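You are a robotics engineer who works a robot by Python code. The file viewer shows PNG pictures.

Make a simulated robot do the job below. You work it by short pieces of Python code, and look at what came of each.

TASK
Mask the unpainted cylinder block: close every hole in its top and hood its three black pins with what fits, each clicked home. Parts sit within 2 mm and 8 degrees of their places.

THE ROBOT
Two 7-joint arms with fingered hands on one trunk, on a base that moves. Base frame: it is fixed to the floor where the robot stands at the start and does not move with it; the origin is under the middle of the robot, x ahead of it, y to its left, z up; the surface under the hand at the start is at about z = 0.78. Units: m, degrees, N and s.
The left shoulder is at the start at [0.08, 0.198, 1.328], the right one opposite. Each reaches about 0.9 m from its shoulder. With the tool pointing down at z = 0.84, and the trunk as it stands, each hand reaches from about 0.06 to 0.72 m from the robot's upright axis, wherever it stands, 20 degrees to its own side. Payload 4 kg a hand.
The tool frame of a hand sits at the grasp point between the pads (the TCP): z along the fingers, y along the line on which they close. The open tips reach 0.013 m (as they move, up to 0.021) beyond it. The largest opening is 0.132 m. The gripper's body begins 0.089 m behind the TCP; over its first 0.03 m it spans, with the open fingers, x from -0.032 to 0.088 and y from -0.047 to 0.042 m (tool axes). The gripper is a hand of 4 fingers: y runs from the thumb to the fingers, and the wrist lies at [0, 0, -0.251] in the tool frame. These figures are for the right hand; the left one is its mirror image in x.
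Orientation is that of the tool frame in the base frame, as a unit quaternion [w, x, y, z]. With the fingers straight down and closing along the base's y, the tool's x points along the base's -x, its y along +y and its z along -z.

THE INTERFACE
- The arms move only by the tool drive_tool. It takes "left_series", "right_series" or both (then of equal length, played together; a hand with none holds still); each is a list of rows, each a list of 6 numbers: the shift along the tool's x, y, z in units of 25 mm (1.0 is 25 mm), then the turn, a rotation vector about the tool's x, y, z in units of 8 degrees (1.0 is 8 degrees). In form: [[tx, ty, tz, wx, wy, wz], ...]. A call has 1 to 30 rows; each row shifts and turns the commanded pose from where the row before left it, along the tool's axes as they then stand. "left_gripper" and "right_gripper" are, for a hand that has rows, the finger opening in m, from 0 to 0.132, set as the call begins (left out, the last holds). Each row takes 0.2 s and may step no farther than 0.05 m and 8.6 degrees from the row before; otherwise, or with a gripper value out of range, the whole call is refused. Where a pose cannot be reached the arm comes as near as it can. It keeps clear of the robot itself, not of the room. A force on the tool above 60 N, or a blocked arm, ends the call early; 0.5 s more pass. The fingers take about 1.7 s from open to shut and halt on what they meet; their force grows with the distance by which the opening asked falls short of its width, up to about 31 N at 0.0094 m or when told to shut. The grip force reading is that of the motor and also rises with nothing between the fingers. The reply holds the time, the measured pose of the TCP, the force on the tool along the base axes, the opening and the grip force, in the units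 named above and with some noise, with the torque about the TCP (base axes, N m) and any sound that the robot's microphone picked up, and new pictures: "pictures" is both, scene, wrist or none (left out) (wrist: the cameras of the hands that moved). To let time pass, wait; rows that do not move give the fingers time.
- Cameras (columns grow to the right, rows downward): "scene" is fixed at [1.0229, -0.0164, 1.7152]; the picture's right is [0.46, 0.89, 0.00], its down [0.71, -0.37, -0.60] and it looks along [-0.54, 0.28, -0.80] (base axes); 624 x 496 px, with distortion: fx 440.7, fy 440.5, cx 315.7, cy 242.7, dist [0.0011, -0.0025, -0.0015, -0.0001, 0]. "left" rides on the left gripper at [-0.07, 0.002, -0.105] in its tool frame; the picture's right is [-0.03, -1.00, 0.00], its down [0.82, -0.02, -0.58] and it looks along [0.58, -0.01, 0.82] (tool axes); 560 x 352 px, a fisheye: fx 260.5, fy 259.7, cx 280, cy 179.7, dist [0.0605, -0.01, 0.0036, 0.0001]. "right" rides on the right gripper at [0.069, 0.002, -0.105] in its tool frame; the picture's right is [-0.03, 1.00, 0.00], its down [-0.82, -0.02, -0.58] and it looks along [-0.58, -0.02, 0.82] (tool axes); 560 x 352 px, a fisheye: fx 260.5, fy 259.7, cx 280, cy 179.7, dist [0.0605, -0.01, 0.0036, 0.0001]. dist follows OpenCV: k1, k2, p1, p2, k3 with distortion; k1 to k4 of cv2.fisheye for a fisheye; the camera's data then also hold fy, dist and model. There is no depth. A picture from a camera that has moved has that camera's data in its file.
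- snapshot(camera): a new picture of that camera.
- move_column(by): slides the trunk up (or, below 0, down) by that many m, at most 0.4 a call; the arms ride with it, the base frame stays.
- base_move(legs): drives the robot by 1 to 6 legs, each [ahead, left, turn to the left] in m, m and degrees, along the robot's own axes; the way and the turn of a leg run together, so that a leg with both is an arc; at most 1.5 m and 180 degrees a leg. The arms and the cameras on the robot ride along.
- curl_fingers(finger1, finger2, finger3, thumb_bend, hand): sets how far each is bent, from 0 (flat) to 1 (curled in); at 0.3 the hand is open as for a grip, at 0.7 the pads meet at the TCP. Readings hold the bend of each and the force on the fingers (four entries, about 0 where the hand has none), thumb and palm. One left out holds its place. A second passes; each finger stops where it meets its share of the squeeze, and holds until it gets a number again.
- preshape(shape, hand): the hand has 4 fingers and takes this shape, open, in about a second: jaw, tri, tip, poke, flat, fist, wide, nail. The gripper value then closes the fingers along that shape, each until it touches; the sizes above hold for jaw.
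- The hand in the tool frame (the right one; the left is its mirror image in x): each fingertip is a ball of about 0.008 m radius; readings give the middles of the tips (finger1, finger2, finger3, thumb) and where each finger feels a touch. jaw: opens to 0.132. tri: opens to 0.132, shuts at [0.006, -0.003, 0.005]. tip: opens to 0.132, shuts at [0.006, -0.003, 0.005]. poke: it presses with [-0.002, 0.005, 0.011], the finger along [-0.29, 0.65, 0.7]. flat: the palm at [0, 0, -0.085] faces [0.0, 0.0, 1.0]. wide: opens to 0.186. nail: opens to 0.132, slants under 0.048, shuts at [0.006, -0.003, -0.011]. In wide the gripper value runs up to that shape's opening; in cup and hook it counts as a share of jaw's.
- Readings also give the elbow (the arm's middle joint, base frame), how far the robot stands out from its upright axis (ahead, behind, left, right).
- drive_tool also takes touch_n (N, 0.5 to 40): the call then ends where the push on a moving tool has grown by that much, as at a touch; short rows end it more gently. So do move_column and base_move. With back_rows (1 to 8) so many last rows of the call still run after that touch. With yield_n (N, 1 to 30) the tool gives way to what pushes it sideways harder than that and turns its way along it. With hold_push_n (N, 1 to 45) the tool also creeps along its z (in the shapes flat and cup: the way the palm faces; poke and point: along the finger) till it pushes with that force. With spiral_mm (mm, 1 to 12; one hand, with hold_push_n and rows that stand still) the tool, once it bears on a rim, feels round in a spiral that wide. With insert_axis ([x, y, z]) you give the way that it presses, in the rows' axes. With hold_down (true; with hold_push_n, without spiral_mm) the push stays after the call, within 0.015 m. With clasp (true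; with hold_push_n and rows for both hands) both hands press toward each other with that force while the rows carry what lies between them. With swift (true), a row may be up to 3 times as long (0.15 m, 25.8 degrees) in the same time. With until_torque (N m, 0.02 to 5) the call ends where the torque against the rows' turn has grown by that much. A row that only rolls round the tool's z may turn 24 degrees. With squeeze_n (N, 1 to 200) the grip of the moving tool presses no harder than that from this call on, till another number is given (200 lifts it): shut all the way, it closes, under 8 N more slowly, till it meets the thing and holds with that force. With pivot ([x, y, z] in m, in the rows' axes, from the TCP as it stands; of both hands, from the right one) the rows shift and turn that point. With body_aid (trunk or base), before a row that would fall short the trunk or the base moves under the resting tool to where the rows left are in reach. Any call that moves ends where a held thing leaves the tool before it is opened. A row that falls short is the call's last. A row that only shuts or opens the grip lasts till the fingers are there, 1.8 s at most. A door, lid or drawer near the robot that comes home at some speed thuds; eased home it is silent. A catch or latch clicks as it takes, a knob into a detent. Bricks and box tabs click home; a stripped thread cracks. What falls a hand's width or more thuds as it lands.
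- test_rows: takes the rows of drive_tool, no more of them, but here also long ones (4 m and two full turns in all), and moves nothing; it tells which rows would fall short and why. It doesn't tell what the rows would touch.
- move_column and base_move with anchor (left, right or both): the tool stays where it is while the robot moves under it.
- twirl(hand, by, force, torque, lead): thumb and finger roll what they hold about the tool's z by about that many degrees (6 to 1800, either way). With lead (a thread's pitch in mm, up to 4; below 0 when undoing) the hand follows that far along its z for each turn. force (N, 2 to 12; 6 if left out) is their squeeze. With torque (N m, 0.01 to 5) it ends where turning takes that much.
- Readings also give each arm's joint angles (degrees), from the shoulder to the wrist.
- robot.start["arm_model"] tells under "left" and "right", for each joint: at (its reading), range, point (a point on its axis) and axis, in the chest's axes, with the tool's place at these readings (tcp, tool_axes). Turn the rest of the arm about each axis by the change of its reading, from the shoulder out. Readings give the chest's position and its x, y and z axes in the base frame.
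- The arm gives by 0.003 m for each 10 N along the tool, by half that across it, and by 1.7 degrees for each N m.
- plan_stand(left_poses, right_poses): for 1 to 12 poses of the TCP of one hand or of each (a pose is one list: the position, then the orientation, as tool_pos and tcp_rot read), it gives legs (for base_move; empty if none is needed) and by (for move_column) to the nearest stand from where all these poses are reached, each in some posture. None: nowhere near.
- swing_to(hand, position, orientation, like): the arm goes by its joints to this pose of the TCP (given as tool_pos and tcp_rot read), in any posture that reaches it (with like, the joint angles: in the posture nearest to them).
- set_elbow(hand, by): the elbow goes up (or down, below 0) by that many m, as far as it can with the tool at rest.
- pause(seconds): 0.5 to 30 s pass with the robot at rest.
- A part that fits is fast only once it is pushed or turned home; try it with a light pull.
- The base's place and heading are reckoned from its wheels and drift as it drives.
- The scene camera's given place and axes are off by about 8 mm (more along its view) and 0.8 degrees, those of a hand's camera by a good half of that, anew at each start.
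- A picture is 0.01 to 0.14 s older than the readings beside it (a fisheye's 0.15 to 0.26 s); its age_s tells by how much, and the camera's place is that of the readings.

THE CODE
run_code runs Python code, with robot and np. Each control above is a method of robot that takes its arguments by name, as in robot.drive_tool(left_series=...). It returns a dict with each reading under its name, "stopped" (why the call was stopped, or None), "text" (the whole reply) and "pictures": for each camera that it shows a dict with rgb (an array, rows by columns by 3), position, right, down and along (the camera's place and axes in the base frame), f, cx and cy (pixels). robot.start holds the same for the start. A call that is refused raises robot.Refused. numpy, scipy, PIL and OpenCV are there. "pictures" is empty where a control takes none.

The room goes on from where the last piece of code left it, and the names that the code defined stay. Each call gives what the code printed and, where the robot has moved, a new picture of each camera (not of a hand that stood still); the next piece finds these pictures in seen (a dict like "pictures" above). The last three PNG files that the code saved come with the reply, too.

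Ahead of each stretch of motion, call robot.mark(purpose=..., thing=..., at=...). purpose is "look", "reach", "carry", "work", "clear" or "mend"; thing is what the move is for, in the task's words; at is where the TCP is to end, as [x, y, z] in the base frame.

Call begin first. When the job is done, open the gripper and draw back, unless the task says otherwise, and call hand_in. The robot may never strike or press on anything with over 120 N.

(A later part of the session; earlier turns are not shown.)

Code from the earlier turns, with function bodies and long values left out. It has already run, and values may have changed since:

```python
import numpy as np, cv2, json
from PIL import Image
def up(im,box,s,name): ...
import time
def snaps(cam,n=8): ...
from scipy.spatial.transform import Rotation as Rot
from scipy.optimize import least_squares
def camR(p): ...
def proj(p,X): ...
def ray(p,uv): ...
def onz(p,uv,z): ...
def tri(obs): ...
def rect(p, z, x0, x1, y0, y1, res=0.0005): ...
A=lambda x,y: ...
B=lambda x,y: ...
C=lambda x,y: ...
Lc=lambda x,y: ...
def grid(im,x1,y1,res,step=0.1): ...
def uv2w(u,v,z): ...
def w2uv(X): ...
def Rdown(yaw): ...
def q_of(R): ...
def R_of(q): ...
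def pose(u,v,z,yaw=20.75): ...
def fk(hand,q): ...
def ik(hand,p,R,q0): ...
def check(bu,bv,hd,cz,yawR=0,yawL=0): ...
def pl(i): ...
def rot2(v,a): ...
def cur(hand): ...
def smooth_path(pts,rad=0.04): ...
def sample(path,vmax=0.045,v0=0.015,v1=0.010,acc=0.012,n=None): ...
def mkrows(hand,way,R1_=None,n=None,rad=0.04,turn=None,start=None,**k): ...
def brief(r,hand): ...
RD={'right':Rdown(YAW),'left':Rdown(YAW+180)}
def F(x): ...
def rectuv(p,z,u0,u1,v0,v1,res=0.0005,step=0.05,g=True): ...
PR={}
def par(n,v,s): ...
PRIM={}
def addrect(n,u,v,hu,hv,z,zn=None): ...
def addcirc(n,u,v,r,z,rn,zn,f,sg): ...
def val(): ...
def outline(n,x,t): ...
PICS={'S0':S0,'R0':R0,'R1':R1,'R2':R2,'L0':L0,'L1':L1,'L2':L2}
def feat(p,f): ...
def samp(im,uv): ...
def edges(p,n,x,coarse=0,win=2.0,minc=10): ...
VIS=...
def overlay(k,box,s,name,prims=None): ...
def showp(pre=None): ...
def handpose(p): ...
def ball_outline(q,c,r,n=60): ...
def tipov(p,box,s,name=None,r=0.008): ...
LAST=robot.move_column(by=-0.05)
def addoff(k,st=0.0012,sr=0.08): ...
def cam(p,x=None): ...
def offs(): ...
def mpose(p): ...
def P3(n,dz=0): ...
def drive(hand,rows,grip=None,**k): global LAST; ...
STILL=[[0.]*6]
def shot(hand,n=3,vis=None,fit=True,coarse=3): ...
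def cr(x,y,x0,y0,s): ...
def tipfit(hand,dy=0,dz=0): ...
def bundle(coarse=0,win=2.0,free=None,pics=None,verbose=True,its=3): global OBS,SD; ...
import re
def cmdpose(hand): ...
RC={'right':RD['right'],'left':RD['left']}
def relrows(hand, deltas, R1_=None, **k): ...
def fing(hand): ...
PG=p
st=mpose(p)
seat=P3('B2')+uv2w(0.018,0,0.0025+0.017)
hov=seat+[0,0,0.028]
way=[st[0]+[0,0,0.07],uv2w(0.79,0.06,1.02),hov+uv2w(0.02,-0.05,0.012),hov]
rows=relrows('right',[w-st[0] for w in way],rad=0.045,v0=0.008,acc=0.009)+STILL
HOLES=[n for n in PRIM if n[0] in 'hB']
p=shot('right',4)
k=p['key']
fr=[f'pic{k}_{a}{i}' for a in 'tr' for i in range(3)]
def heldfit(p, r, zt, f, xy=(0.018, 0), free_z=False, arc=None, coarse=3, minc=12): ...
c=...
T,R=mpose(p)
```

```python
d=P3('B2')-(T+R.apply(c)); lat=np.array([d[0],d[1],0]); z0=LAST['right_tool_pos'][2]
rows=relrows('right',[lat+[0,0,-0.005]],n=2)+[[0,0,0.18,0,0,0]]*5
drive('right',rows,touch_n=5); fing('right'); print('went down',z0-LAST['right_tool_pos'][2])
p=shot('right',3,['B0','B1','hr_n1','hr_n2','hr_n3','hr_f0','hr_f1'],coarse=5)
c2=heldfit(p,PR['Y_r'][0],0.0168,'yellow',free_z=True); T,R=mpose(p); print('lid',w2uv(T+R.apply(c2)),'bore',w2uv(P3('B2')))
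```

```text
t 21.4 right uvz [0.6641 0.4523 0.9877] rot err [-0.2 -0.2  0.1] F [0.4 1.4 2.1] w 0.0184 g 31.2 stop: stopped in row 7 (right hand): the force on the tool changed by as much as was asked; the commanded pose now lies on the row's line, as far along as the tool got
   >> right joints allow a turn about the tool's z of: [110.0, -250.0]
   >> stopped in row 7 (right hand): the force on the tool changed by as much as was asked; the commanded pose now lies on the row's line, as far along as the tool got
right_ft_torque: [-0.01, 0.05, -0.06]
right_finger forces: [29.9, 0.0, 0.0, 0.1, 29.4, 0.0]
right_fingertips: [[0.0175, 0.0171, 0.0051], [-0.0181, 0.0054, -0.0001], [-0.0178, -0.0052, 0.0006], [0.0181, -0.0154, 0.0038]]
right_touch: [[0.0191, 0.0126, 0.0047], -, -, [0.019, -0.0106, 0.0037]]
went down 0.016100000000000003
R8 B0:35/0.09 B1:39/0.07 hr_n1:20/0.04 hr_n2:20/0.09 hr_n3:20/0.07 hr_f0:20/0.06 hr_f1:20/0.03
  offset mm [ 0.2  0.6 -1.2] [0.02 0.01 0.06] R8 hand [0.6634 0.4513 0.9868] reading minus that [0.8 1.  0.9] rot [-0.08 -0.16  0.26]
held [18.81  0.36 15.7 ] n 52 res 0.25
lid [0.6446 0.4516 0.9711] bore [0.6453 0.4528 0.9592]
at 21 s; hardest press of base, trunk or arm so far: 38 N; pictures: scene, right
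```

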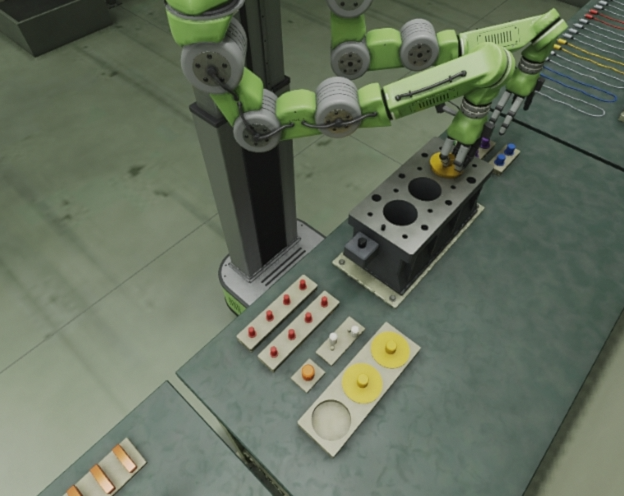

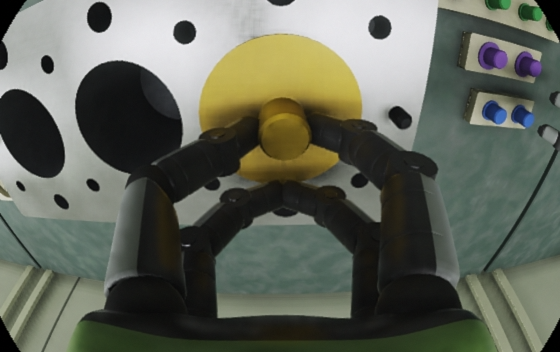

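```python
rows=relrows('right',[uv2w(0.0007,0.0013,0)],n=1)+[[0,0,0.1,0,0,0]]*5
drive('right',rows,touch_n=10); fing('right')
BV=['B0','B1','hr_n1','hr_n2','hr_n3','hr_f0','hr_f1']
p=shot('right',3,BV,coarse=5)
c2=heldfit(p,PR['Y_r'][0],0.0168,'yellow',free_z=True); T,R=mpose(p); print('lid',w2uv(T+R.apply(c2)),'bore',w2uv(P3('B2')))
```

```text
t 22.9 right uvz [0.6649 0.454  0.9768] rot err [ 0.2 -0.3  0.1] F [-1.4 -2.7  7.1] w 0.0175 g 31.3 stop: None
   >> right joints allow a turn about the tool's z of: [110.0, -250.0]
   >> heard: snap
right_ft_torque: [-0.07, 0.09, 0.07]
right_finger forces: [29.1, 0.0, 0.0, 0.0, 31.4, 0.0]
right_fingertips: [[0.0185, 0.0168, 0.0041], [-0.0181, 0.0054, -0.0001], [-0.0178, -0.0052, 0.0006], [0.0186, -0.0163, 0.0039]]
right_touch: [[0.0194, 0.0114, 0.0043], -, -, [0.0192, -0.0128, 0.0035]]
R9 B0:30/0.09 B1:39/0.08 hr_n1:20/0.10 hr_n2:20/0.07 hr_n3:20/0.08 hr_f0:20/0.13 hr_f1:20/0.12
  offset mm [ 0.4  0.2 -0. ] [ 0.06 -0.04  0.02] R9 hand [0.6641 0.4525 0.9781] reading minus that [ 0.7  1.5 -1.3] rot [ 0.12 -0.09  0.24]
held [18.55  0.46 15.77] n 53 res 0.13
lid [0.6456 0.4529 0.9623] bore [0.6453 0.4528 0.9592]
at 23 s; hardest press of base, trunk or arm so far: 38 N; pictures: scene, right
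```

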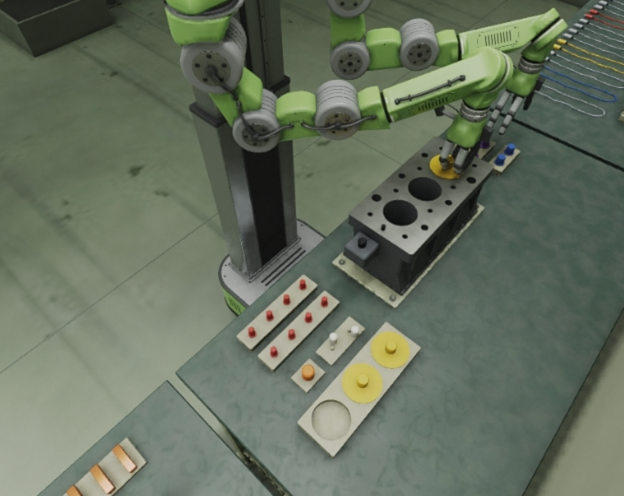

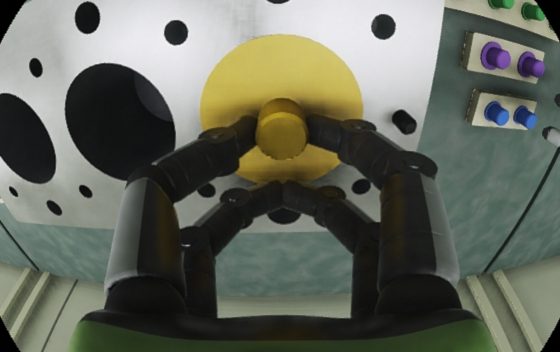

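```python
robot.mark(purpose="work",thing="yellow bore plug",at=F(LAST['right_tool_pos']))
rows=relrows('right',[uv2w(-0.0002,-0.0004,0.0036)],n=1)+STILL*2
drive('right',rows); fing('right')
p=shot('right',2,BV,coarse=3)
c2=heldfit(p,PR['Y_r'][0],0.0168,'yellow',free_z=True); T,R=mpose(p); print('lid',w2uv(T+R.apply(c2)),'bore',w2uv(P3('B2')))
print(w2uv(cmdpose('right')))
```

```text
t 23.6 right uvz [0.6647 0.4538 0.9771] rot err [-0.1 -0.2  0.1] F [ 0.7  1.1 -0.9] w 0.0177 g 30.4 stop: None
   >> right joints allow a turn about the tool's z of: [110.0, -250.0]
right_ft_torque: [0.02, 0.0, -0.01]
right_finger forces: [29.9, 0.0, 0.1, 0.0, 28.9, 0.0]
right_fingertips: [[0.0185, 0.0168, 0.0041], [-0.0181, 0.0054, -0.0001], [-0.0178, -0.0052, 0.0006], [0.0186, -0.0163, 0.0039]]
right_touch: [[0.0189, 0.0119, 0.0034], -, -, [0.0188, -0.011, 0.0039]]
R10 B0:30/0.05 B1:39/0.05 hr_n1:20/0.06 hr_n2:20/0.08 hr_n3:20/0.08 hr_f0:20/0.08 hr_f1:20/0.05
  offset mm [-0.6  0.8  0. ] [0.05 0.03 0.03] R10 hand [0.6642 0.4527 0.9775] reading minus that [ 0.5  1.1 -0.4] rot [ 0.06 -0.15  0.26]
held [18.59  0.39 15.84] n 51 res 0.11
lid [0.6456 0.453  0.9616] bore [0.6453 0.4528 0.9592]
[0.6643 0.4527 0.9781]
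at 24 s; hardest press of base, trunk or arm so far: 38 N; pictures: scene
```

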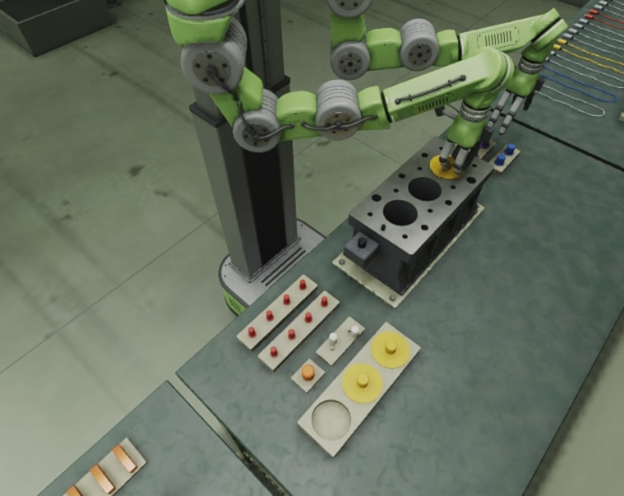

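```python
rows=relrows('right',[uv2w(0,0,0.0013)],n=1)+STILL*2
drive('right',rows); fing('right')
p=shot('right',2,BV,coarse=3)
c2=heldfit(p,PR['Y_r'][0],0.0168,'yellow',free_z=True); T,R=mpose(p); print('lid',w2uv(T+R.apply(c2)),'bore',w2uv(P3('B2')))
```

```text
t 24.3 right uvz [0.6647 0.4538 0.9773] rot err [-0.1 -0.2  0.1] F [ 0.9  1.3 -2.8] w 0.0177 g 30.6 stop: None
   >> right joints allow a turn about the tool's z of: [110.0, -250.0]
right_ft_torque: [0.03, -0.02, -0.02]
right_finger forces: [29.5, 0.0, 0.0, 0.1, 28.5, 0.0]
right_fingertips: [[0.0185, 0.0168, 0.0041], [-0.0181, 0.0054, -0.0001], [-0.0178, -0.0052, 0.0006], [0.0186, -0.0163, 0.0039]]
right_touch: [[0.0194, 0.0122, 0.0039], -, -, [0.0188, -0.0116, 0.0036]]
R11 B0:30/0.08 B1:39/0.07 hr_n1:20/0.05 hr_n2:20/0.07 hr_n3:20/0.10 hr_f0:20/0.11 hr_f1:20/0.03
  offset mm [-0.5  0.8  0. ] [0.03 0.01 0.03] R11 hand [0.6642 0.4527 0.9777] reading minus that [ 0.6  1.1 -0.4] rot [ 0.05 -0.23  0.23]
held [18.57  0.41 16.01] n 52 res 0.12
lid [0.6456 0.4531 0.9616] bore [0.6453 0.4528 0.9592]
at 24 s; hardest press of base, trunk or arm so far: 38 N; pictures: scene
```

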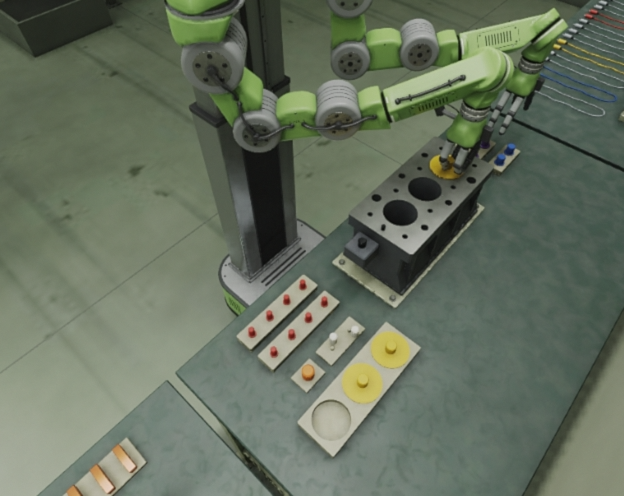

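```python
def tips_at(hand,row):
    t=robot.test_rows(**{hand+'_series':[row]})['text']
    m_=re.search(r'fingertips at the last pose[^\[]*(\[\[.*\]\])',t)
    if not m_: print(t)
    return np.array(json.loads(m_.group(1)))
def cmdfull(hand):
    cols=[]
    for i in range(3):
        r=[0.]*6; r[i]=40.; a=tips_at(hand,r).mean(0); r[i]=-40.; b=tips_at(hand,r).mean(0); cols.append((a-b)/2)
    u_,s_,vt=np.linalg.svd(np.array(cols).T); R=Rot.from_matrix(u_@vt)
    rng=np.random.default_rng(0); ps=[]
    for j in range(3):
        d=rng.uniform(-0.2,0.2,3); ps.append((tips_at(hand,F(d)+[0,0,0])-R.apply(np.array(LAST[hand+'_fingertips'])+d*0.025)).mean(0))
    print(hand,'cmd',w2uv(np.mean(ps,0)),np.round(np.degrees((R*RD[hand].inv()).as_rotvec()),3),s_)
    return np.mean(ps,0),R
t=time.time()
CP={};
for h in('right','left'): CP[h],RC[h]=cmdfull(h)
print(time.time()-t)
```

```text
right cmd [0.6643 0.4528 0.9794] [ 0.052 -0.165  0.239] [1.0002 1.     0.9998]
left cmd [0.6485 0.8004 0.9217] [-0.032  0.191 -0.06 ] [1.0001 1.0001 0.9999]
8.859982013702393
at 24 s; hardest press of base, trunk or arm so far: 38 N; pictures: scene
```

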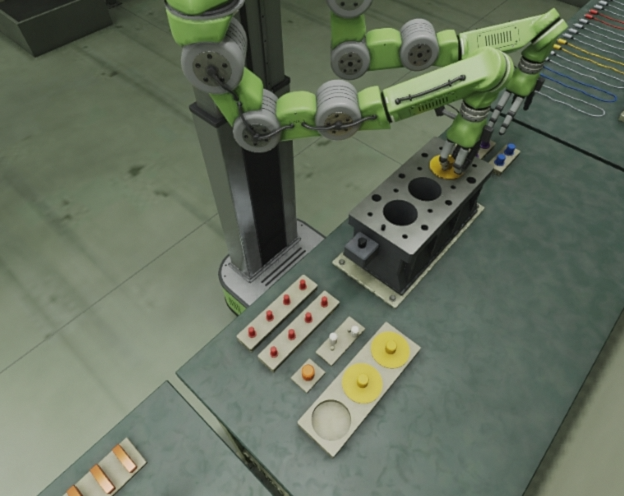

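```python
def refresh(hand):
    rng=np.random.default_rng(0); ps=[]; R=RC[hand]
    for j in range(3):
        d=rng.uniform(-0.2,0.2,3); ps.append((tips_at(hand,F(d)+[0,0,0])-R.apply(np.array(LAST[hand+'_fingertips'])+d*0.025)).mean(0))
    CP[hand]=np.mean(ps,0); return CP[hand]
def drive(hand,rows,grip=None,**k):
    global LAST
    a={hand+'_series':rows}
    if grip is not None: a[hand+'_gripper']=float(grip)
    LAST=robot.drive_tool(**a,**k); brief(LAST,hand)
    for r_ in rows:
        CP[hand]=CP[hand]+RC[hand].apply(np.array(r_[:3])*0.025); RC[hand]=RC[hand]*Rot.from_rotvec(np.radians(np.array(r_[3:])*8))
    if LAST['stopped']: refresh(hand)
    return LAST
def brief(r,hand):
    p=np.array(r[hand+'_tool_pos']); R=R_of(r[hand+'_tcp_rot'])
    e=np.degrees((R*RD[hand].inv()).as_rotvec())
    print('t',r['time_s'],hand,'uvz',w2uv(p),'rot',np.round(e,1),'F',np.round(w2uv(np.array(r[hand+'_ft_force'])),1),'w',r[hand+'_gripper_width'],'g',r[hand+'_grip_force'],'stop:',(r['stopped'] or '')[:90])
    for l in r['text'].split('\n'):
        if not any(l.startswith(s) for s in ('time_s','left_','right_','trunk','robot x','stands','chest','hardest press','stopped in','left joints allow','right joints allow')): print('   >>',l)
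def absrows(hand,way,R1_=None,**k): return mkrows(hand,way,R1_ or RC[hand],start=(CP[hand],RC[hand]),**k)
def chk(hand,rows):
    t=robot.test_rows(**{hand+'_series':rows})['text']
    if not t.startswith('every row is in reach'): raise RuntimeError(t)
OFFS={'right':[(uv2w(0.816,-0.163,0.82),uv2w(0,-0.0019,-0.0001)),(uv2w(0.664,0.453,0.98),uv2w(-0.0001,-0.0001,-0.0002))],'left':[]}
def m2c(hand,X):  # model place -> commanded place
    if not OFFS[hand]: return X
    w=np.array([1/(np.linalg.norm(X-a)+0.02)**3 for a,b in OFFS[hand]]); return X-(w[:,None]*np.array([b for a,b in OFFS[hand]])).sum(0)/w.sum()
def note_off(hand,p):
    T,R=mpose(p); OFFS[hand].append((T,T-CP[hand])); print('  model-cmd mm',np.round(w2uv(T-CP[hand])*1000,1))
h='right'; g=P3('Y1',0.0175)+uv2w(0.018,0,0); hov=m2c(h,g+[0,0,0.035])
robot.mark(purpose="clear",thing="yellow bore plug",at=F(CP[h]+[0,0,0.04]))
drive(h,STILL,0.044)
rows=absrows(h,[CP[h]+[0,0,0.05],uv2w(0.80,0.08,1.015),hov+[0,0,0.04],hov],RD[h],rad=0.04,v0=0.012,v1=0.008,acc=0.01)+STILL*2
chk(h,rows); robot.mark(purpose="reach",thing="yellow bore plug",at=F(g)); drive(h,rows)
p=shot(h,3,['yrack','Y1','Y2'],coarse=5); note_off(h,p)
```

```text
t 25.9 right uvz [0.664  0.4539 0.9791] rot [-0.1 -0.2  0.1] F [-0.5  0.1  0.2] w 0.0433 g 0.2 stop: 
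t 30.3 right uvz [ 0.8152 -0.0628  0.8539] rot [-0.   0.1  0.1] F [ 0.7  0.6 -0.5] w 0.0436 g 0.1 stop: 
R12 yrack:57/0.16 Y1:37/0.12 Y2:35/0.14
  offset mm [-0.2 -0.6 -1.1] [ 0.05 -0.   -0.04] R12 hand [ 0.8153 -0.0644  0.8541] reading minus that [-0.1  1.6 -0.2] rot [-0.05  0.1   0.23]
  model-cmd mm [-1.  -2.7 -0.4]
at 30 s; hardest press of base, trunk or arm so far: 38 N; pictures: scene, right
```

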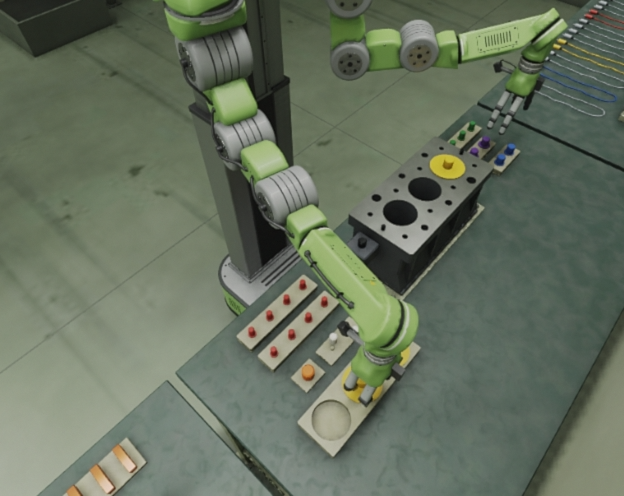

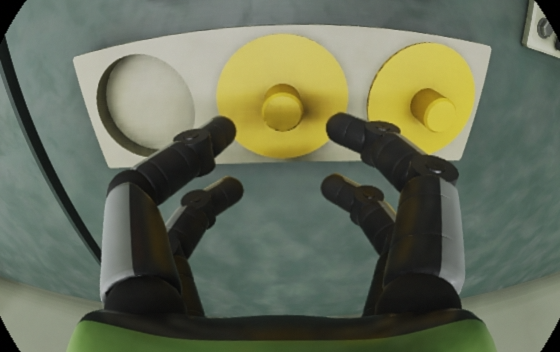

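```python
def descend(h,p,g,grip=None):
    T,R=mpose(p); d=g-T; lat=np.array([d[0],d[1],0])
    rows=absrows(h,[CP[h]+lat+[0,0,d[2]*0.35],CP[h]+d],rad=0.008,v0=0.012,v1=0.005,acc=0.005)
    return drive(h,rows,grip)
descend(h,p,g); drive(h,STILL,0.008); fing(h)
assert LAST['right_grip_force']>20 and 0.015<LAST['right_gripper_width']<0.023
seat=P3('B1',0.0024+0.0165)+uv2w(0.0185,-0.0004,0); hov=m2c(h,seat+[0,0,0.018])
rows=absrows(h,[CP[h]+[0,0,0.07],uv2w(0.79,0.09,1.02),hov+uv2w(0.035,-0.06,0.02),hov+[0,0,0.008],hov],rad=0.045,v0=0.008,v1=0.006,acc=0.009)+STILL*2
chk(h,rows); robot.mark(purpose="carry",thing="yellow bore plug",at=F(seat)); drive(h,rows)
p=shot(h,3,['B0','hr_n0','hr_n1','hr_n2','hr_n3','hr_f0','hg_f0','hb_n0'],coarse=5); note_off(h,p)
c=heldfit(p,PR['Y_r'][0],0.0165,'yellow',free_z=True); T,R=mpose(p); print('lid',w2uv(T+R.apply(c)),'bore',w2uv(P3('B1')))
```

```text
t 31.4 right uvz [ 0.8172 -0.0621  0.8201] rot [-0.   0.1  0.1] F [ 0.3 -0.  -0.5] w 0.0436 g 0.0 stop: 
t 32.5 right uvz [ 0.817  -0.063   0.8208] rot [-0.1  0.1  0.1] F [ 0.9 -1.7  1. ] w 0.0132 g 23.3 stop: 
right_ft_torque: [-0.03, -0.02, 0.04]
right_finger forces: [15.0, 0.0, 0.0, 0.0, 16.4, 0.0]
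right_fingertips: [[0.0183, 0.0183, 0.0049], [-0.0173, 0.0047, 0.0003], [-0.0178, -0.0063, 0.0013], [0.0184, -0.0145, 0.0052]]
right_touch: [[0.019, 0.0137, 0.0044], -, -, [0.0192, -0.0102, 0.0063]]
Traceback (most recent call last):
  File "code34", line 7, in <module>
    assert LAST['right_grip_force']>20 and 0.015<LAST['right_gripper_width']<0.023
           ^^^^^^^^^^^^^^^^^^^^^^^^^^^^^^^^^^^^^^^^^^^^^^^^^^^^^^^^^^^^^^^^^^^^^^^
AssertionError
at 33 s; hardest press of base, trunk or arm so far: 38 N; pictures: scene, right
```

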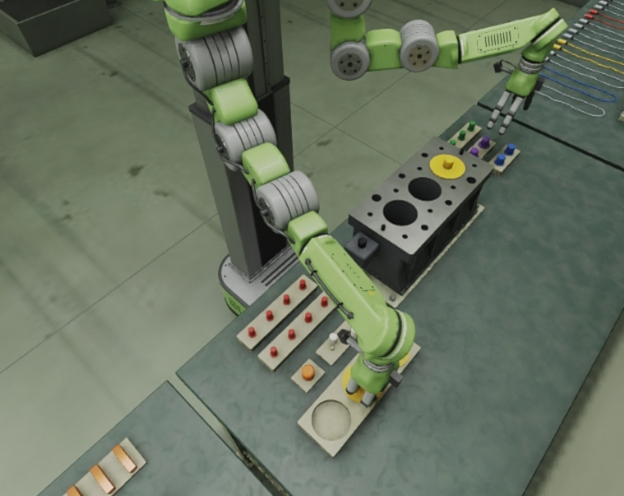

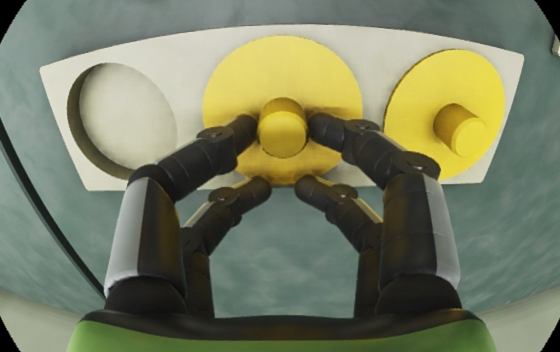

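```python
seat=P3('B1',0.0024+0.0165)+uv2w(0.0185,-0.0004,0); hov=m2c(h,seat+[0,0,0.018])
rows=STILL+absrows(h,[CP[h]+[0,0,0.07],uv2w(0.79,0.09,1.02),hov+uv2w(0.035,-0.06,0.02),hov+[0,0,0.008],hov],rad=0.045,v0=0.008,v1=0.006,acc=0.009)+STILL*2
chk(h,rows); robot.mark(purpose="carry",thing="yellow bore plug",at=F(seat)); drive(h,rows); fing(h)
p=shot(h,3,['B0','hr_n0','hr_n1','hr_n2','hr_n3','hr_f0','hg_f0','hb_n0'],coarse=5); note_off(h,p)
c=heldfit(p,PR['Y_r'][0],0.0165,'yellow',free_z=True); T,R=mpose(p); print('lid',w2uv(T+R.apply(c)),'bore',w2uv(P3('B1')))
```

```text
t 36.7 right uvz [0.6628 0.3531 0.9975] rot [-0.1 -0.   0.1] F [ 0.2 -1.1 -1.3] w 0.0134 g 16.6 stop: 
right_ft_torque: [0.0, -0.02, 0.01]
right_finger forces: [17.2, 0.0, 0.1, 0.0, 17.2, 0.0]
right_fingertips: [[0.0178, 0.0179, 0.0056], [-0.0173, 0.0047, 0.0003], [-0.0178, -0.0063, 0.0013], [0.0184, -0.0145, 0.0052]]
right_touch: [[0.0186, 0.0137, 0.0051], -, -, [0.0192, -0.0106, 0.0061]]
R13 B0:40/0.08 hr_n0:20/0.13 hr_n1:20/0.15 hr_n2:20/0.14 hr_n3:20/0.10 hr_f0:20/0.17 hb_n0:13/0.18
  offset mm [-0.3  0.3 -0.7] [ 0.01 -0.07  0.01] R13 hand [0.6631 0.3523 0.9959] reading minus that [-0.4  0.8  1.6] rot [-0.02  0.02  0.2 ]
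  model-cmd mm [-0.5 -0.2 -0.4]
held [18.35  1.71 18.26] n 61 res 0.10
lid [0.6448 0.3539 0.9776] bore [0.645  0.3527 0.9592]
at 37 s; hardest press of base, trunk or arm so far: 38 N; pictures: scene, right
```

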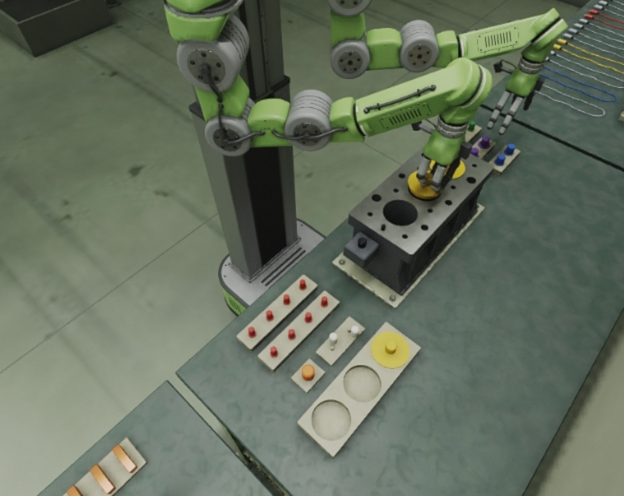

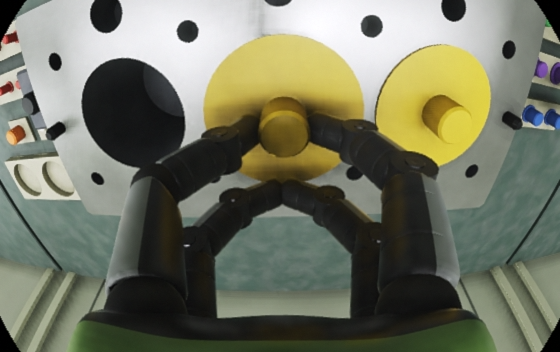

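```python
def press(h,lat,depth,over=0.0035,touch=11,step=0.004,first=0.002):
    # lat: sideways correction; depth: way down to the seat
    rows=absrows(h,[CP[h]+np.array([lat[0],lat[1],-first])],n=1)
    rest=depth+over-first; n=int(np.ceil(rest/step))
    rows+=[F(np.r_[RC[h].inv().apply([0,0,-rest/n])/0.025,0,0,0])]*n+STILL
    r=drive(h,rows,touch_n=touch); return 'snap' in r['text'] or 'click' in r['text']
def pull(h,N=3.0):
    f=np.array(LAST[h+'_ft_force']); d=np.array([f[0]*0.00010,f[1]*0.00010,(f[2]*0.00045+N*0.0006)])
    r=drive(h,absrows(h,[CP[h]+d],n=1)+STILL*2); return -r[h+'_ft_force'][2]
d=P3('B1',0.0024)+uv2w(0.0002,0.0001,0)-(T+R.apply(c))
robot.mark(purpose="work",thing="yellow bore plug",at=F(T+d))
ok=press(h,d,-d[2]); fing(h)
if ok and not LAST['stopped']:
    print('pull',pull(h))
p=shot(h,3,['B0','hr_n0','hr_n1','hr_n2','hr_n3','hr_f0'],coarse=5)
c=heldfit(p,PR['Y_r'][0],0.0175,'yellow',free_z=True); T,R=mpose(p); print('lid',w2uv(T+R.apply(c)),'bore',w2uv(P3('B1')))
```

```text
t 38.3 right uvz [0.6625 0.3519 0.9799] rot [ 0.  0. -0.] F [0.7 0.3 5.7] w 0.0134 g 17.5 stop: 
   >> heard: snap
right_ft_torque: [0.0, 0.12, 0.0]
right_finger forces: [18.7, 0.0, 0.1, 0.1, 18.0, 0.0]
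right_fingertips: [[0.0178, 0.0193, 0.0053], [-0.0173, 0.0047, 0.0003], [-0.0178, -0.0063, 0.0013], [0.0179, -0.0154, 0.0052]]
right_touch: [[0.0191, 0.0143, 0.0055], -, -, [0.0192, -0.0097, 0.0053]]
t 39.0 right uvz [0.6631 0.3524 0.9799] rot [-0.1  0.1  0.1] F [ 0.1  2.3 -2.5] w 0.0133 g 17.6 stop: 
pull 2.5
R14 B0:40/0.07 hr_n0:20/0.08 hr_n1:20/0.17 hr_n2:20/0.06 hr_n3:19/0.11 hr_f0:20/0.08
  offset mm [ 0.4  0.8 -0.3] [0.07 0.01 0.07] R14 hand [0.6638 0.3507 0.9797] reading minus that [-0.7  1.8  0.2] rot [0.06 0.08 0.17]
held [18.47  2.02 18.1 ] n 54 res 0.09
lid [0.6453 0.3527 0.9617] bore [0.645  0.3527 0.9592]
at 39 s; hardest press of base, trunk or arm so far: 38 N; pictures: scene, right
```

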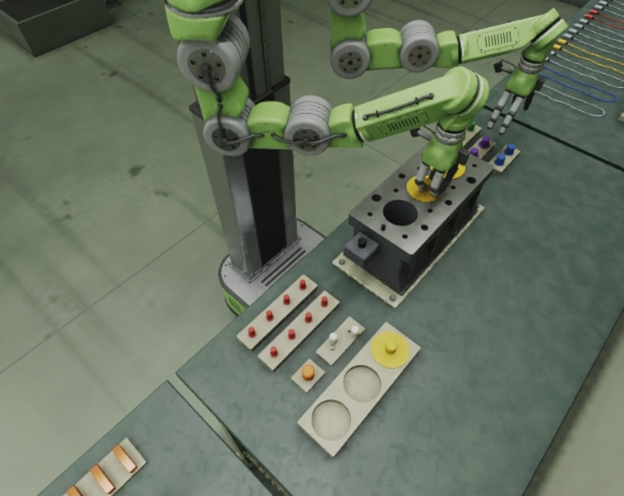

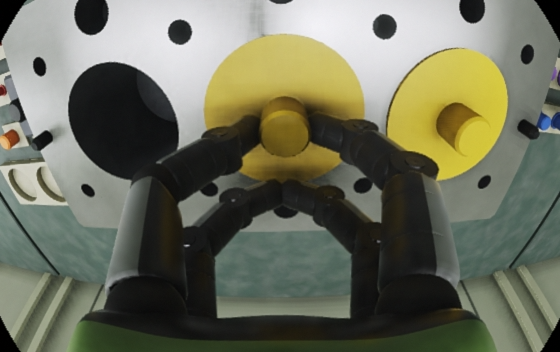

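```python
g=P3('Y2',0.0170)+uv2w(0.018,0,0); hov=m2c(h,g+[0,0,0.035])
robot.mark(purpose="clear",thing="yellow bore plug",at=F(CP[h]+[0,0,0.04]))
drive(h,STILL,0.044)
rows=absrows(h,[CP[h]+[0,0,0.05],uv2w(0.80,0.12,1.02),hov+[0,0,0.06],hov],RD[h],rad=0.04,v0=0.012,v1=0.008,acc=0.01)+STILL*2
chk(h,rows); robot.mark(purpose="reach",thing="yellow bore plug",at=F(g)); drive(h,rows)
p=shot(h,3,['yrack','Y2'],coarse=5); note_off(h,p)
assert np.linalg.norm((g-mpose(p)[0])[:2])<0.005
descend(h,p,g); drive(h,STILL,0.0); fing(h)
```

```text
t 40.7 right uvz [0.6644 0.3518 0.9814] rot [-0.1  0.1  0.1] F [-0.3  0.3  0.7] w 0.0436 g 0.0 stop: 
t 44.3 right uvz [0.818  0.0387 0.8555] rot [-0.1  0.1  0.1] F [-0.1  0.3  0.3] w 0.0434 g 0.0 stop: 
R15 yrack:61/0.14 Y2:39/0.15
  offset mm [ 0.2 -1.4  0.2] [0.06 0.01 0.05] R15 hand [0.8174 0.0359 0.8549] reading minus that [0.6 2.8 0.6] rot [0.05 0.16 0.28]
  model-cmd mm [-0.1 -2.9  0.6]
t 45.3 right uvz [0.8167 0.0371 0.8174] rot [-0.1  0.1  0.1] F [1.  0.8 0. ] w 0.0434 g 0.1 stop: 
t 46.8 right uvz [0.8167 0.0371 0.8176] rot [-0.1  0.1  0.1] F [-0.2 -0.7 -0.1] w 0.0186 g 0.0 stop: 
right_ft_torque: [0.02, 0.01, 0.0]
right_finger forces: [0.0, 0.0, 0.0, 0.1, 0.3, 0.1]
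right_fingertips: [[0.0184, 0.0216, 0.0046], [-0.0177, 0.0114, 0.0045], [-0.0183, -0.0143, 0.0052], [0.0181, -0.0179, 0.0051]]
right_touch: [-, -, -, [0.0177, -0.011, 0.0049]]
at 47 s; hardest press of base, trunk or arm so far: 38 N; pictures: scene, right
```

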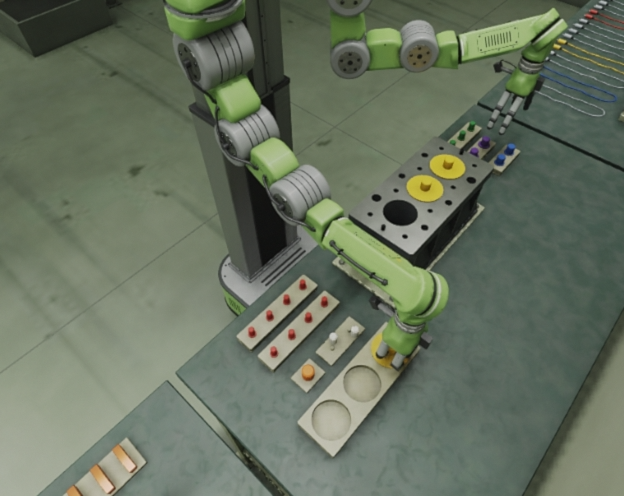

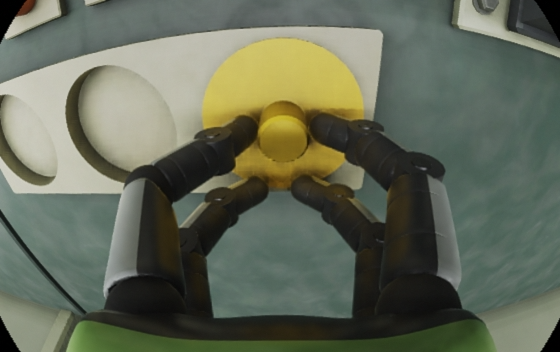

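```python
LAST=robot.pause(seconds=0.5); brief(LAST,h); fing(h)
```

```text
t 48.2 right uvz [0.8166 0.0371 0.8173] rot [-0.1  0.1  0.1] F [-0.3 -0.4 -0.7] w 0.0123 g 31.3 stop: 
right_ft_torque: [-0.01, -0.04, 0.0]
right_finger forces: [24.5, 0.1, 0.0, 0.1, 24.8, 0.1]
right_fingertips: [[0.0178, 0.0183, 0.0036], [-0.0183, 0.0031, 0.004], [-0.018, -0.0059, 0.0051], [0.0186, -0.0151, 0.0035]]
right_touch: [[0.0182, 0.0127, 0.0039], -, -, [0.0181, -0.0103, 0.0039]]
at 48 s; hardest press of base, trunk or arm so far: 38 N; pictures: scene, right
```

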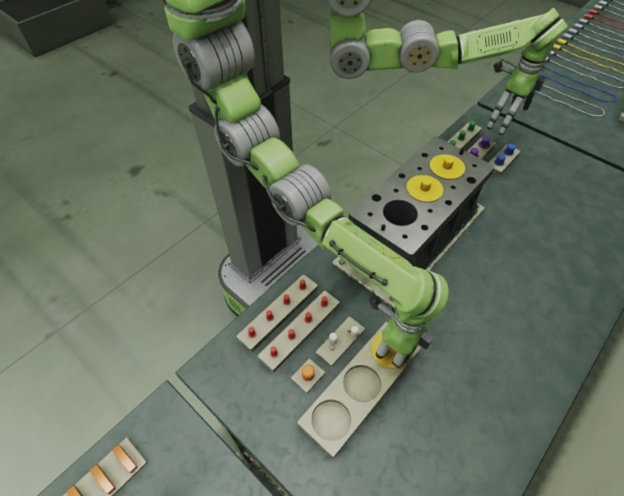

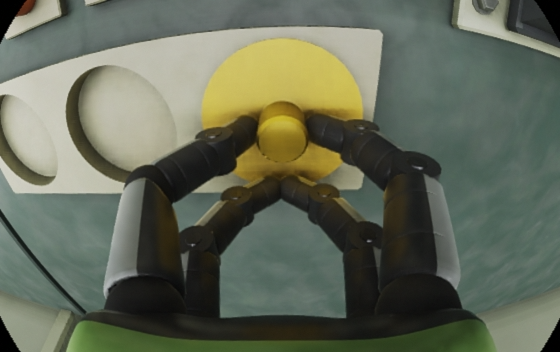

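```python
seat=P3('B0',0.0024+0.0155)+uv2w(0.0185,-0.0012,0)
robot.mark(purpose="carry",thing="yellow bore plug",at=F(seat))
LAST=robot.move_column(by=0.115); brief(LAST,h); print(LAST['chest position'])
for hh in('right','left'): CP[hh],RC[hh]=cmdfull(hh)
hov=m2c(h,seat+[0,0,0.018])
rows=absrows(h,[uv2w(0.805,0.07,1.025),hov+uv2w(0.05,-0.03,0.025),hov+[0,0,0.008],hov],RD[h],rad=0.045,v0=0.012,v1=0.006,acc=0.009)+STILL*2
chk(h,rows); drive(h,rows); fing(h)
p=shot(h,3,['hr_n0','hr_n1','hr_n2','hg_n1','hr_f0','hr_f1'],coarse=5); note_off(h,p)
c=heldfit(p,PR['Y_r'][0],0.0155,'yellow',free_z=True); T,R=mpose(p); print('lid',w2uv(T+R.apply(c)),'bore',w2uv(P3('B0')))
```

```text
t 50.1 right uvz [0.8179 0.0394 0.9323] rot [-0.1 -0.   0.2] F [-0.   0.5 -0.4] w 0.0124 g 31.0 stop: 
[0.0857, 0.3391, 1.3944]
right cmd [0.8163 0.0384 0.9328] [-0.004  0.004  0.045] [1.0001 1.     0.9998]
left cmd [0.6485 0.8004 1.0367] [-0.032  0.191 -0.06 ] [1.0001 1.0001 0.9999]
t 53.0 right uvz [0.6628 0.2521 0.9954] rot [-0.1 -0.   0.2] F [-0.4 -1.7 -0.6] w 0.0123 g 30.9 stop: 
right_ft_torque: [0.0, -0.01, 0.0]
right_finger forces: [27.1, 0.0, 0.0, 0.0, 27.1, 0.0]
right_fingertips: [[0.0178, 0.0183, 0.0036], [-0.0183, 0.0031, 0.004], [-0.0184, -0.0053, 0.0039], [0.0186, -0.0151, 0.0035]]
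right_touch: [[0.018, 0.0132, 0.0033], -, -, [0.0186, -0.0103, 0.0041]]
R16 hr_n0:20/0.10 hr_n1:20/0.12 hr_n2:20/0.08 hg_n1:11/0.12 hr_f1:11/0.40
  offset mm [ 0.4  0.7 -0.6] [ 0.04 -0.02 -0.01] R16 hand [0.6638 0.2509 0.996 ] reading minus that [-0.9  1.2 -0.6] rot [-0.05  0.07  0.24]
  model-cmd mm [ 0.2 -0.7  0.6]
held [15.95  1.13 15.98] n 55 res 0.25
lid [0.6478 0.252  0.9801] bore [0.6446 0.2524 0.9592]
at 53 s; hardest press of base, trunk or arm so far: 38 N; pictures: scene, right, left
```

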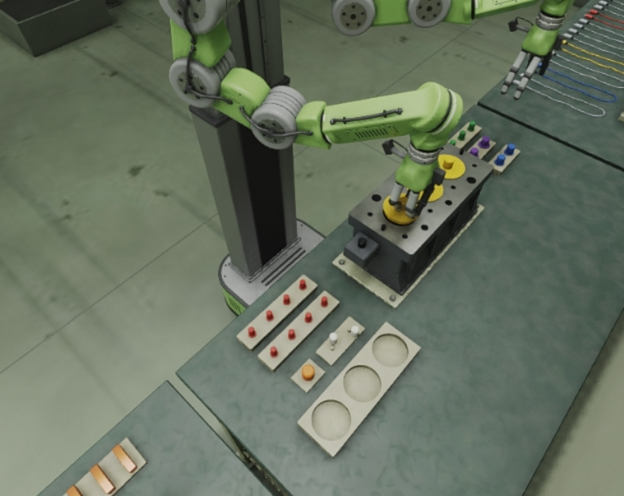

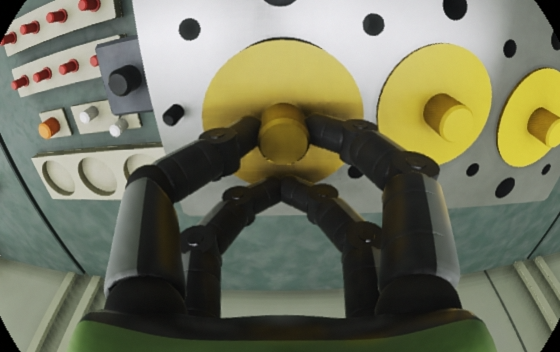

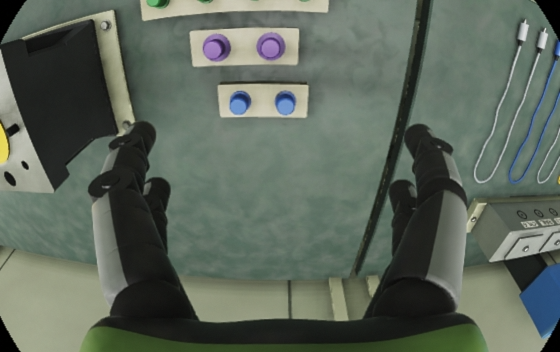

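```python
def edgepts(p,uv,nr,f,win,minc=12,sg=1):
    im=feat(p,f)*sg; lum=feat(p,'lum')
    o=np.arange(-win-1,win+1.01,0.25); pr=samp(im,uv[:,None,:]+o[None,:,None]*nr[:,None,:]); gr=pr[:,:-8]-pr[:,8:]; oo=o[4:-4]
    kk=gr.argmax(1); gm=gr.max(1); wg=np.clip(gr-0.6*gm[:,None],0,None)*(abs(oo[None,:]-oo[kk][:,None])<1.6); off=(wg*oo).sum(1)/np.maximum(wg.sum(1),1e-9)
    e=uv+off[:,None]*nr; return e,(kk>0)&(kk<len(oo)-1)&(gm>minc),samp(lum,e+3*nr)
def lidfit(p,c):
    q=cam(p); T,R=mpose(p); t=np.linspace(0,2*np.pi,120,endpoint=False); a=np.r_[c,0,0]; r=PR['Y_r'][0]
    def pts(a): return proj(q,T+R.apply(a[:3]+Rot.from_rotvec([a[3],a[4],0]).apply(r*np.stack([np.cos(t),np.sin(t),0*t],1))))
    for win in(3,2,1.5):
        uv=pts(a); nr=uv-uv.mean(0); nr/=np.linalg.norm(nr,axis=1)[:,None]; e,good,lo=edgepts(p,uv,nr,'yellow',win); good&=lo>65
        s=least_squares(lambda a:np.sum((pts(a)-e)*nr,1)[good],a,x_scale=[.001]*3+[.02]*2,loss='cauchy',f_scale=0.3); a=s.x
    print(a[:3]*1000,np.degrees(a[3:]),good.sum(),np.median(abs(s.fun))); return a
for k in('R7','R13','R16'): a=lidfit(PICS[k],c)
Image.fromarray(np.hstack([cv2.resize(PICS[k]['rgb'][20:220,180:380],None,fx=3.3,fy=3.3,interpolation=cv2.INTER_CUBIC) for k in('R13','R16')])).save('a.png')
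```

```text
[18.5385  0.5471 16.0357] [0.7602 0.2984] 81 0.13115753945661976
[18.3663  1.7459 18.3662] [ 0.2608 -0.3204] 80 0.10212695607741251
[16.0068  1.2827 16.2085] [ 0.8419 -0.8192] 76 0.18481870773930772
at 53 s; hardest press of base, trunk or arm so far: 38 N; pictures: a.png
```

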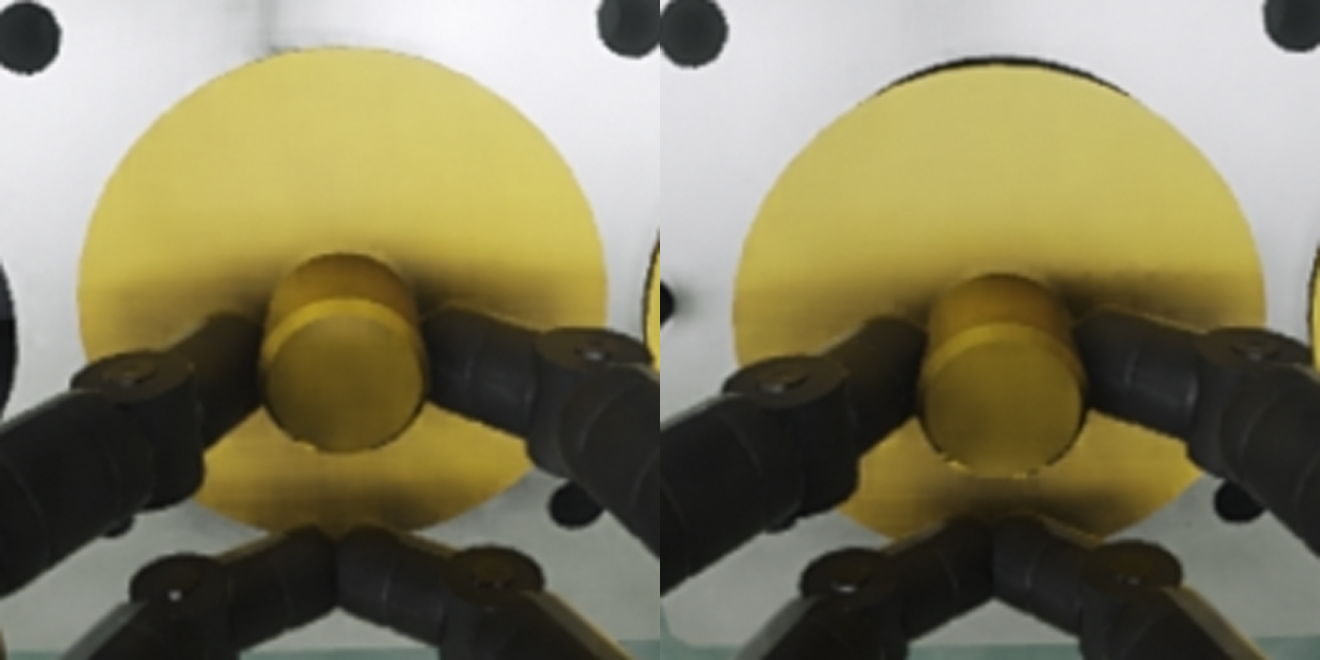

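```python
c=a[:3]-[0.0003,0,0]
d=P3('B0',0.0024)+uv2w(0.0002,0.0001,0)-(T+R.apply(c)); print(w2uv(d))
robot.mark(purpose="work",thing="yellow bore plug",at=F(T+d))
def press(h,lat,depth,over=0.0035,touch=11,step=0.004,first=0.002):
    n0=1 if np.hypot(lat[0],lat[1])<0.002 else 2
    rows=absrows(h,[CP[h]+np.array([lat[0],lat[1],-first])],n=n0)
    rest=depth+over-first; n=int(np.ceil(rest/step))
    rows+=[F(np.r_[RC[h].inv().apply([0,0,-rest/n])/0.025,0,0,0])]*n+STILL
    r=drive(h,rows,touch_n=touch); return 'snap' in r['text'] or 'click' in r['text']
ok=press(h,d,-d[2]); fing(h)
if ok and not LAST['stopped']:
    print('pull',pull(h))
p=shot(h,3,['hr_n0','hr_n1','hr_n2','hr_f0','hr_f1'],coarse=5)
a=lidfit(p,c); T,R=mpose(p); print('lid',w2uv(T+R.apply(a[:3])),'bore',w2uv(P3('B0')))
```

```text
[-0.0032  0.0004 -0.0182]
t 54.8 right uvz [0.661  0.2526 0.977 ] rot [0.  0.  0.2] F [1.5 0.3 5.3] w 0.0124 g 31.2 stop: 
   >> heard: snap
right_ft_torque: [0.03, 0.13, 0.01]
right_finger forces: [28.5, 0.0, 0.0, 0.0, 28.5, 0.0]
right_fingertips: [[0.0178, 0.0183, 0.0036], [-0.0183, 0.0031, 0.004], [-0.0184, -0.0053, 0.0039], [0.0186, -0.0151, 0.0035]]
right_touch: [[0.018, 0.0134, 0.004], -, -, [0.0178, -0.0105, 0.0042]]
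t 55.5 right uvz [0.661  0.2526 0.9775] rot [-0.   0.1  0.2] F [ 2.1  1.4 -3. ] w 0.0123 g 30.7 stop: 
pull 3.0
R17 hr_n0:20/0.09 hr_n1:20/0.25 hr_n2:20/0.10 hr_f0:17/0.15 hr_f1:20/0.24
  offset mm [-0.2 -0.3 -1. ] [ 0.03 -0.03  0.06] R17 hand [0.6605 0.2511 0.9774] reading minus that [0.4 1.5 0.1] rot [0.02 0.08 0.2 ]
[15.688   1.3986 15.8789] [ 0.1388 -0.6234] 74 0.11122857531268769
lid [0.6448 0.2524 0.9615] bore [0.6446 0.2524 0.9592]
at 56 s; hardest press of base, trunk or arm so far: 38 N; pictures: scene, right
```

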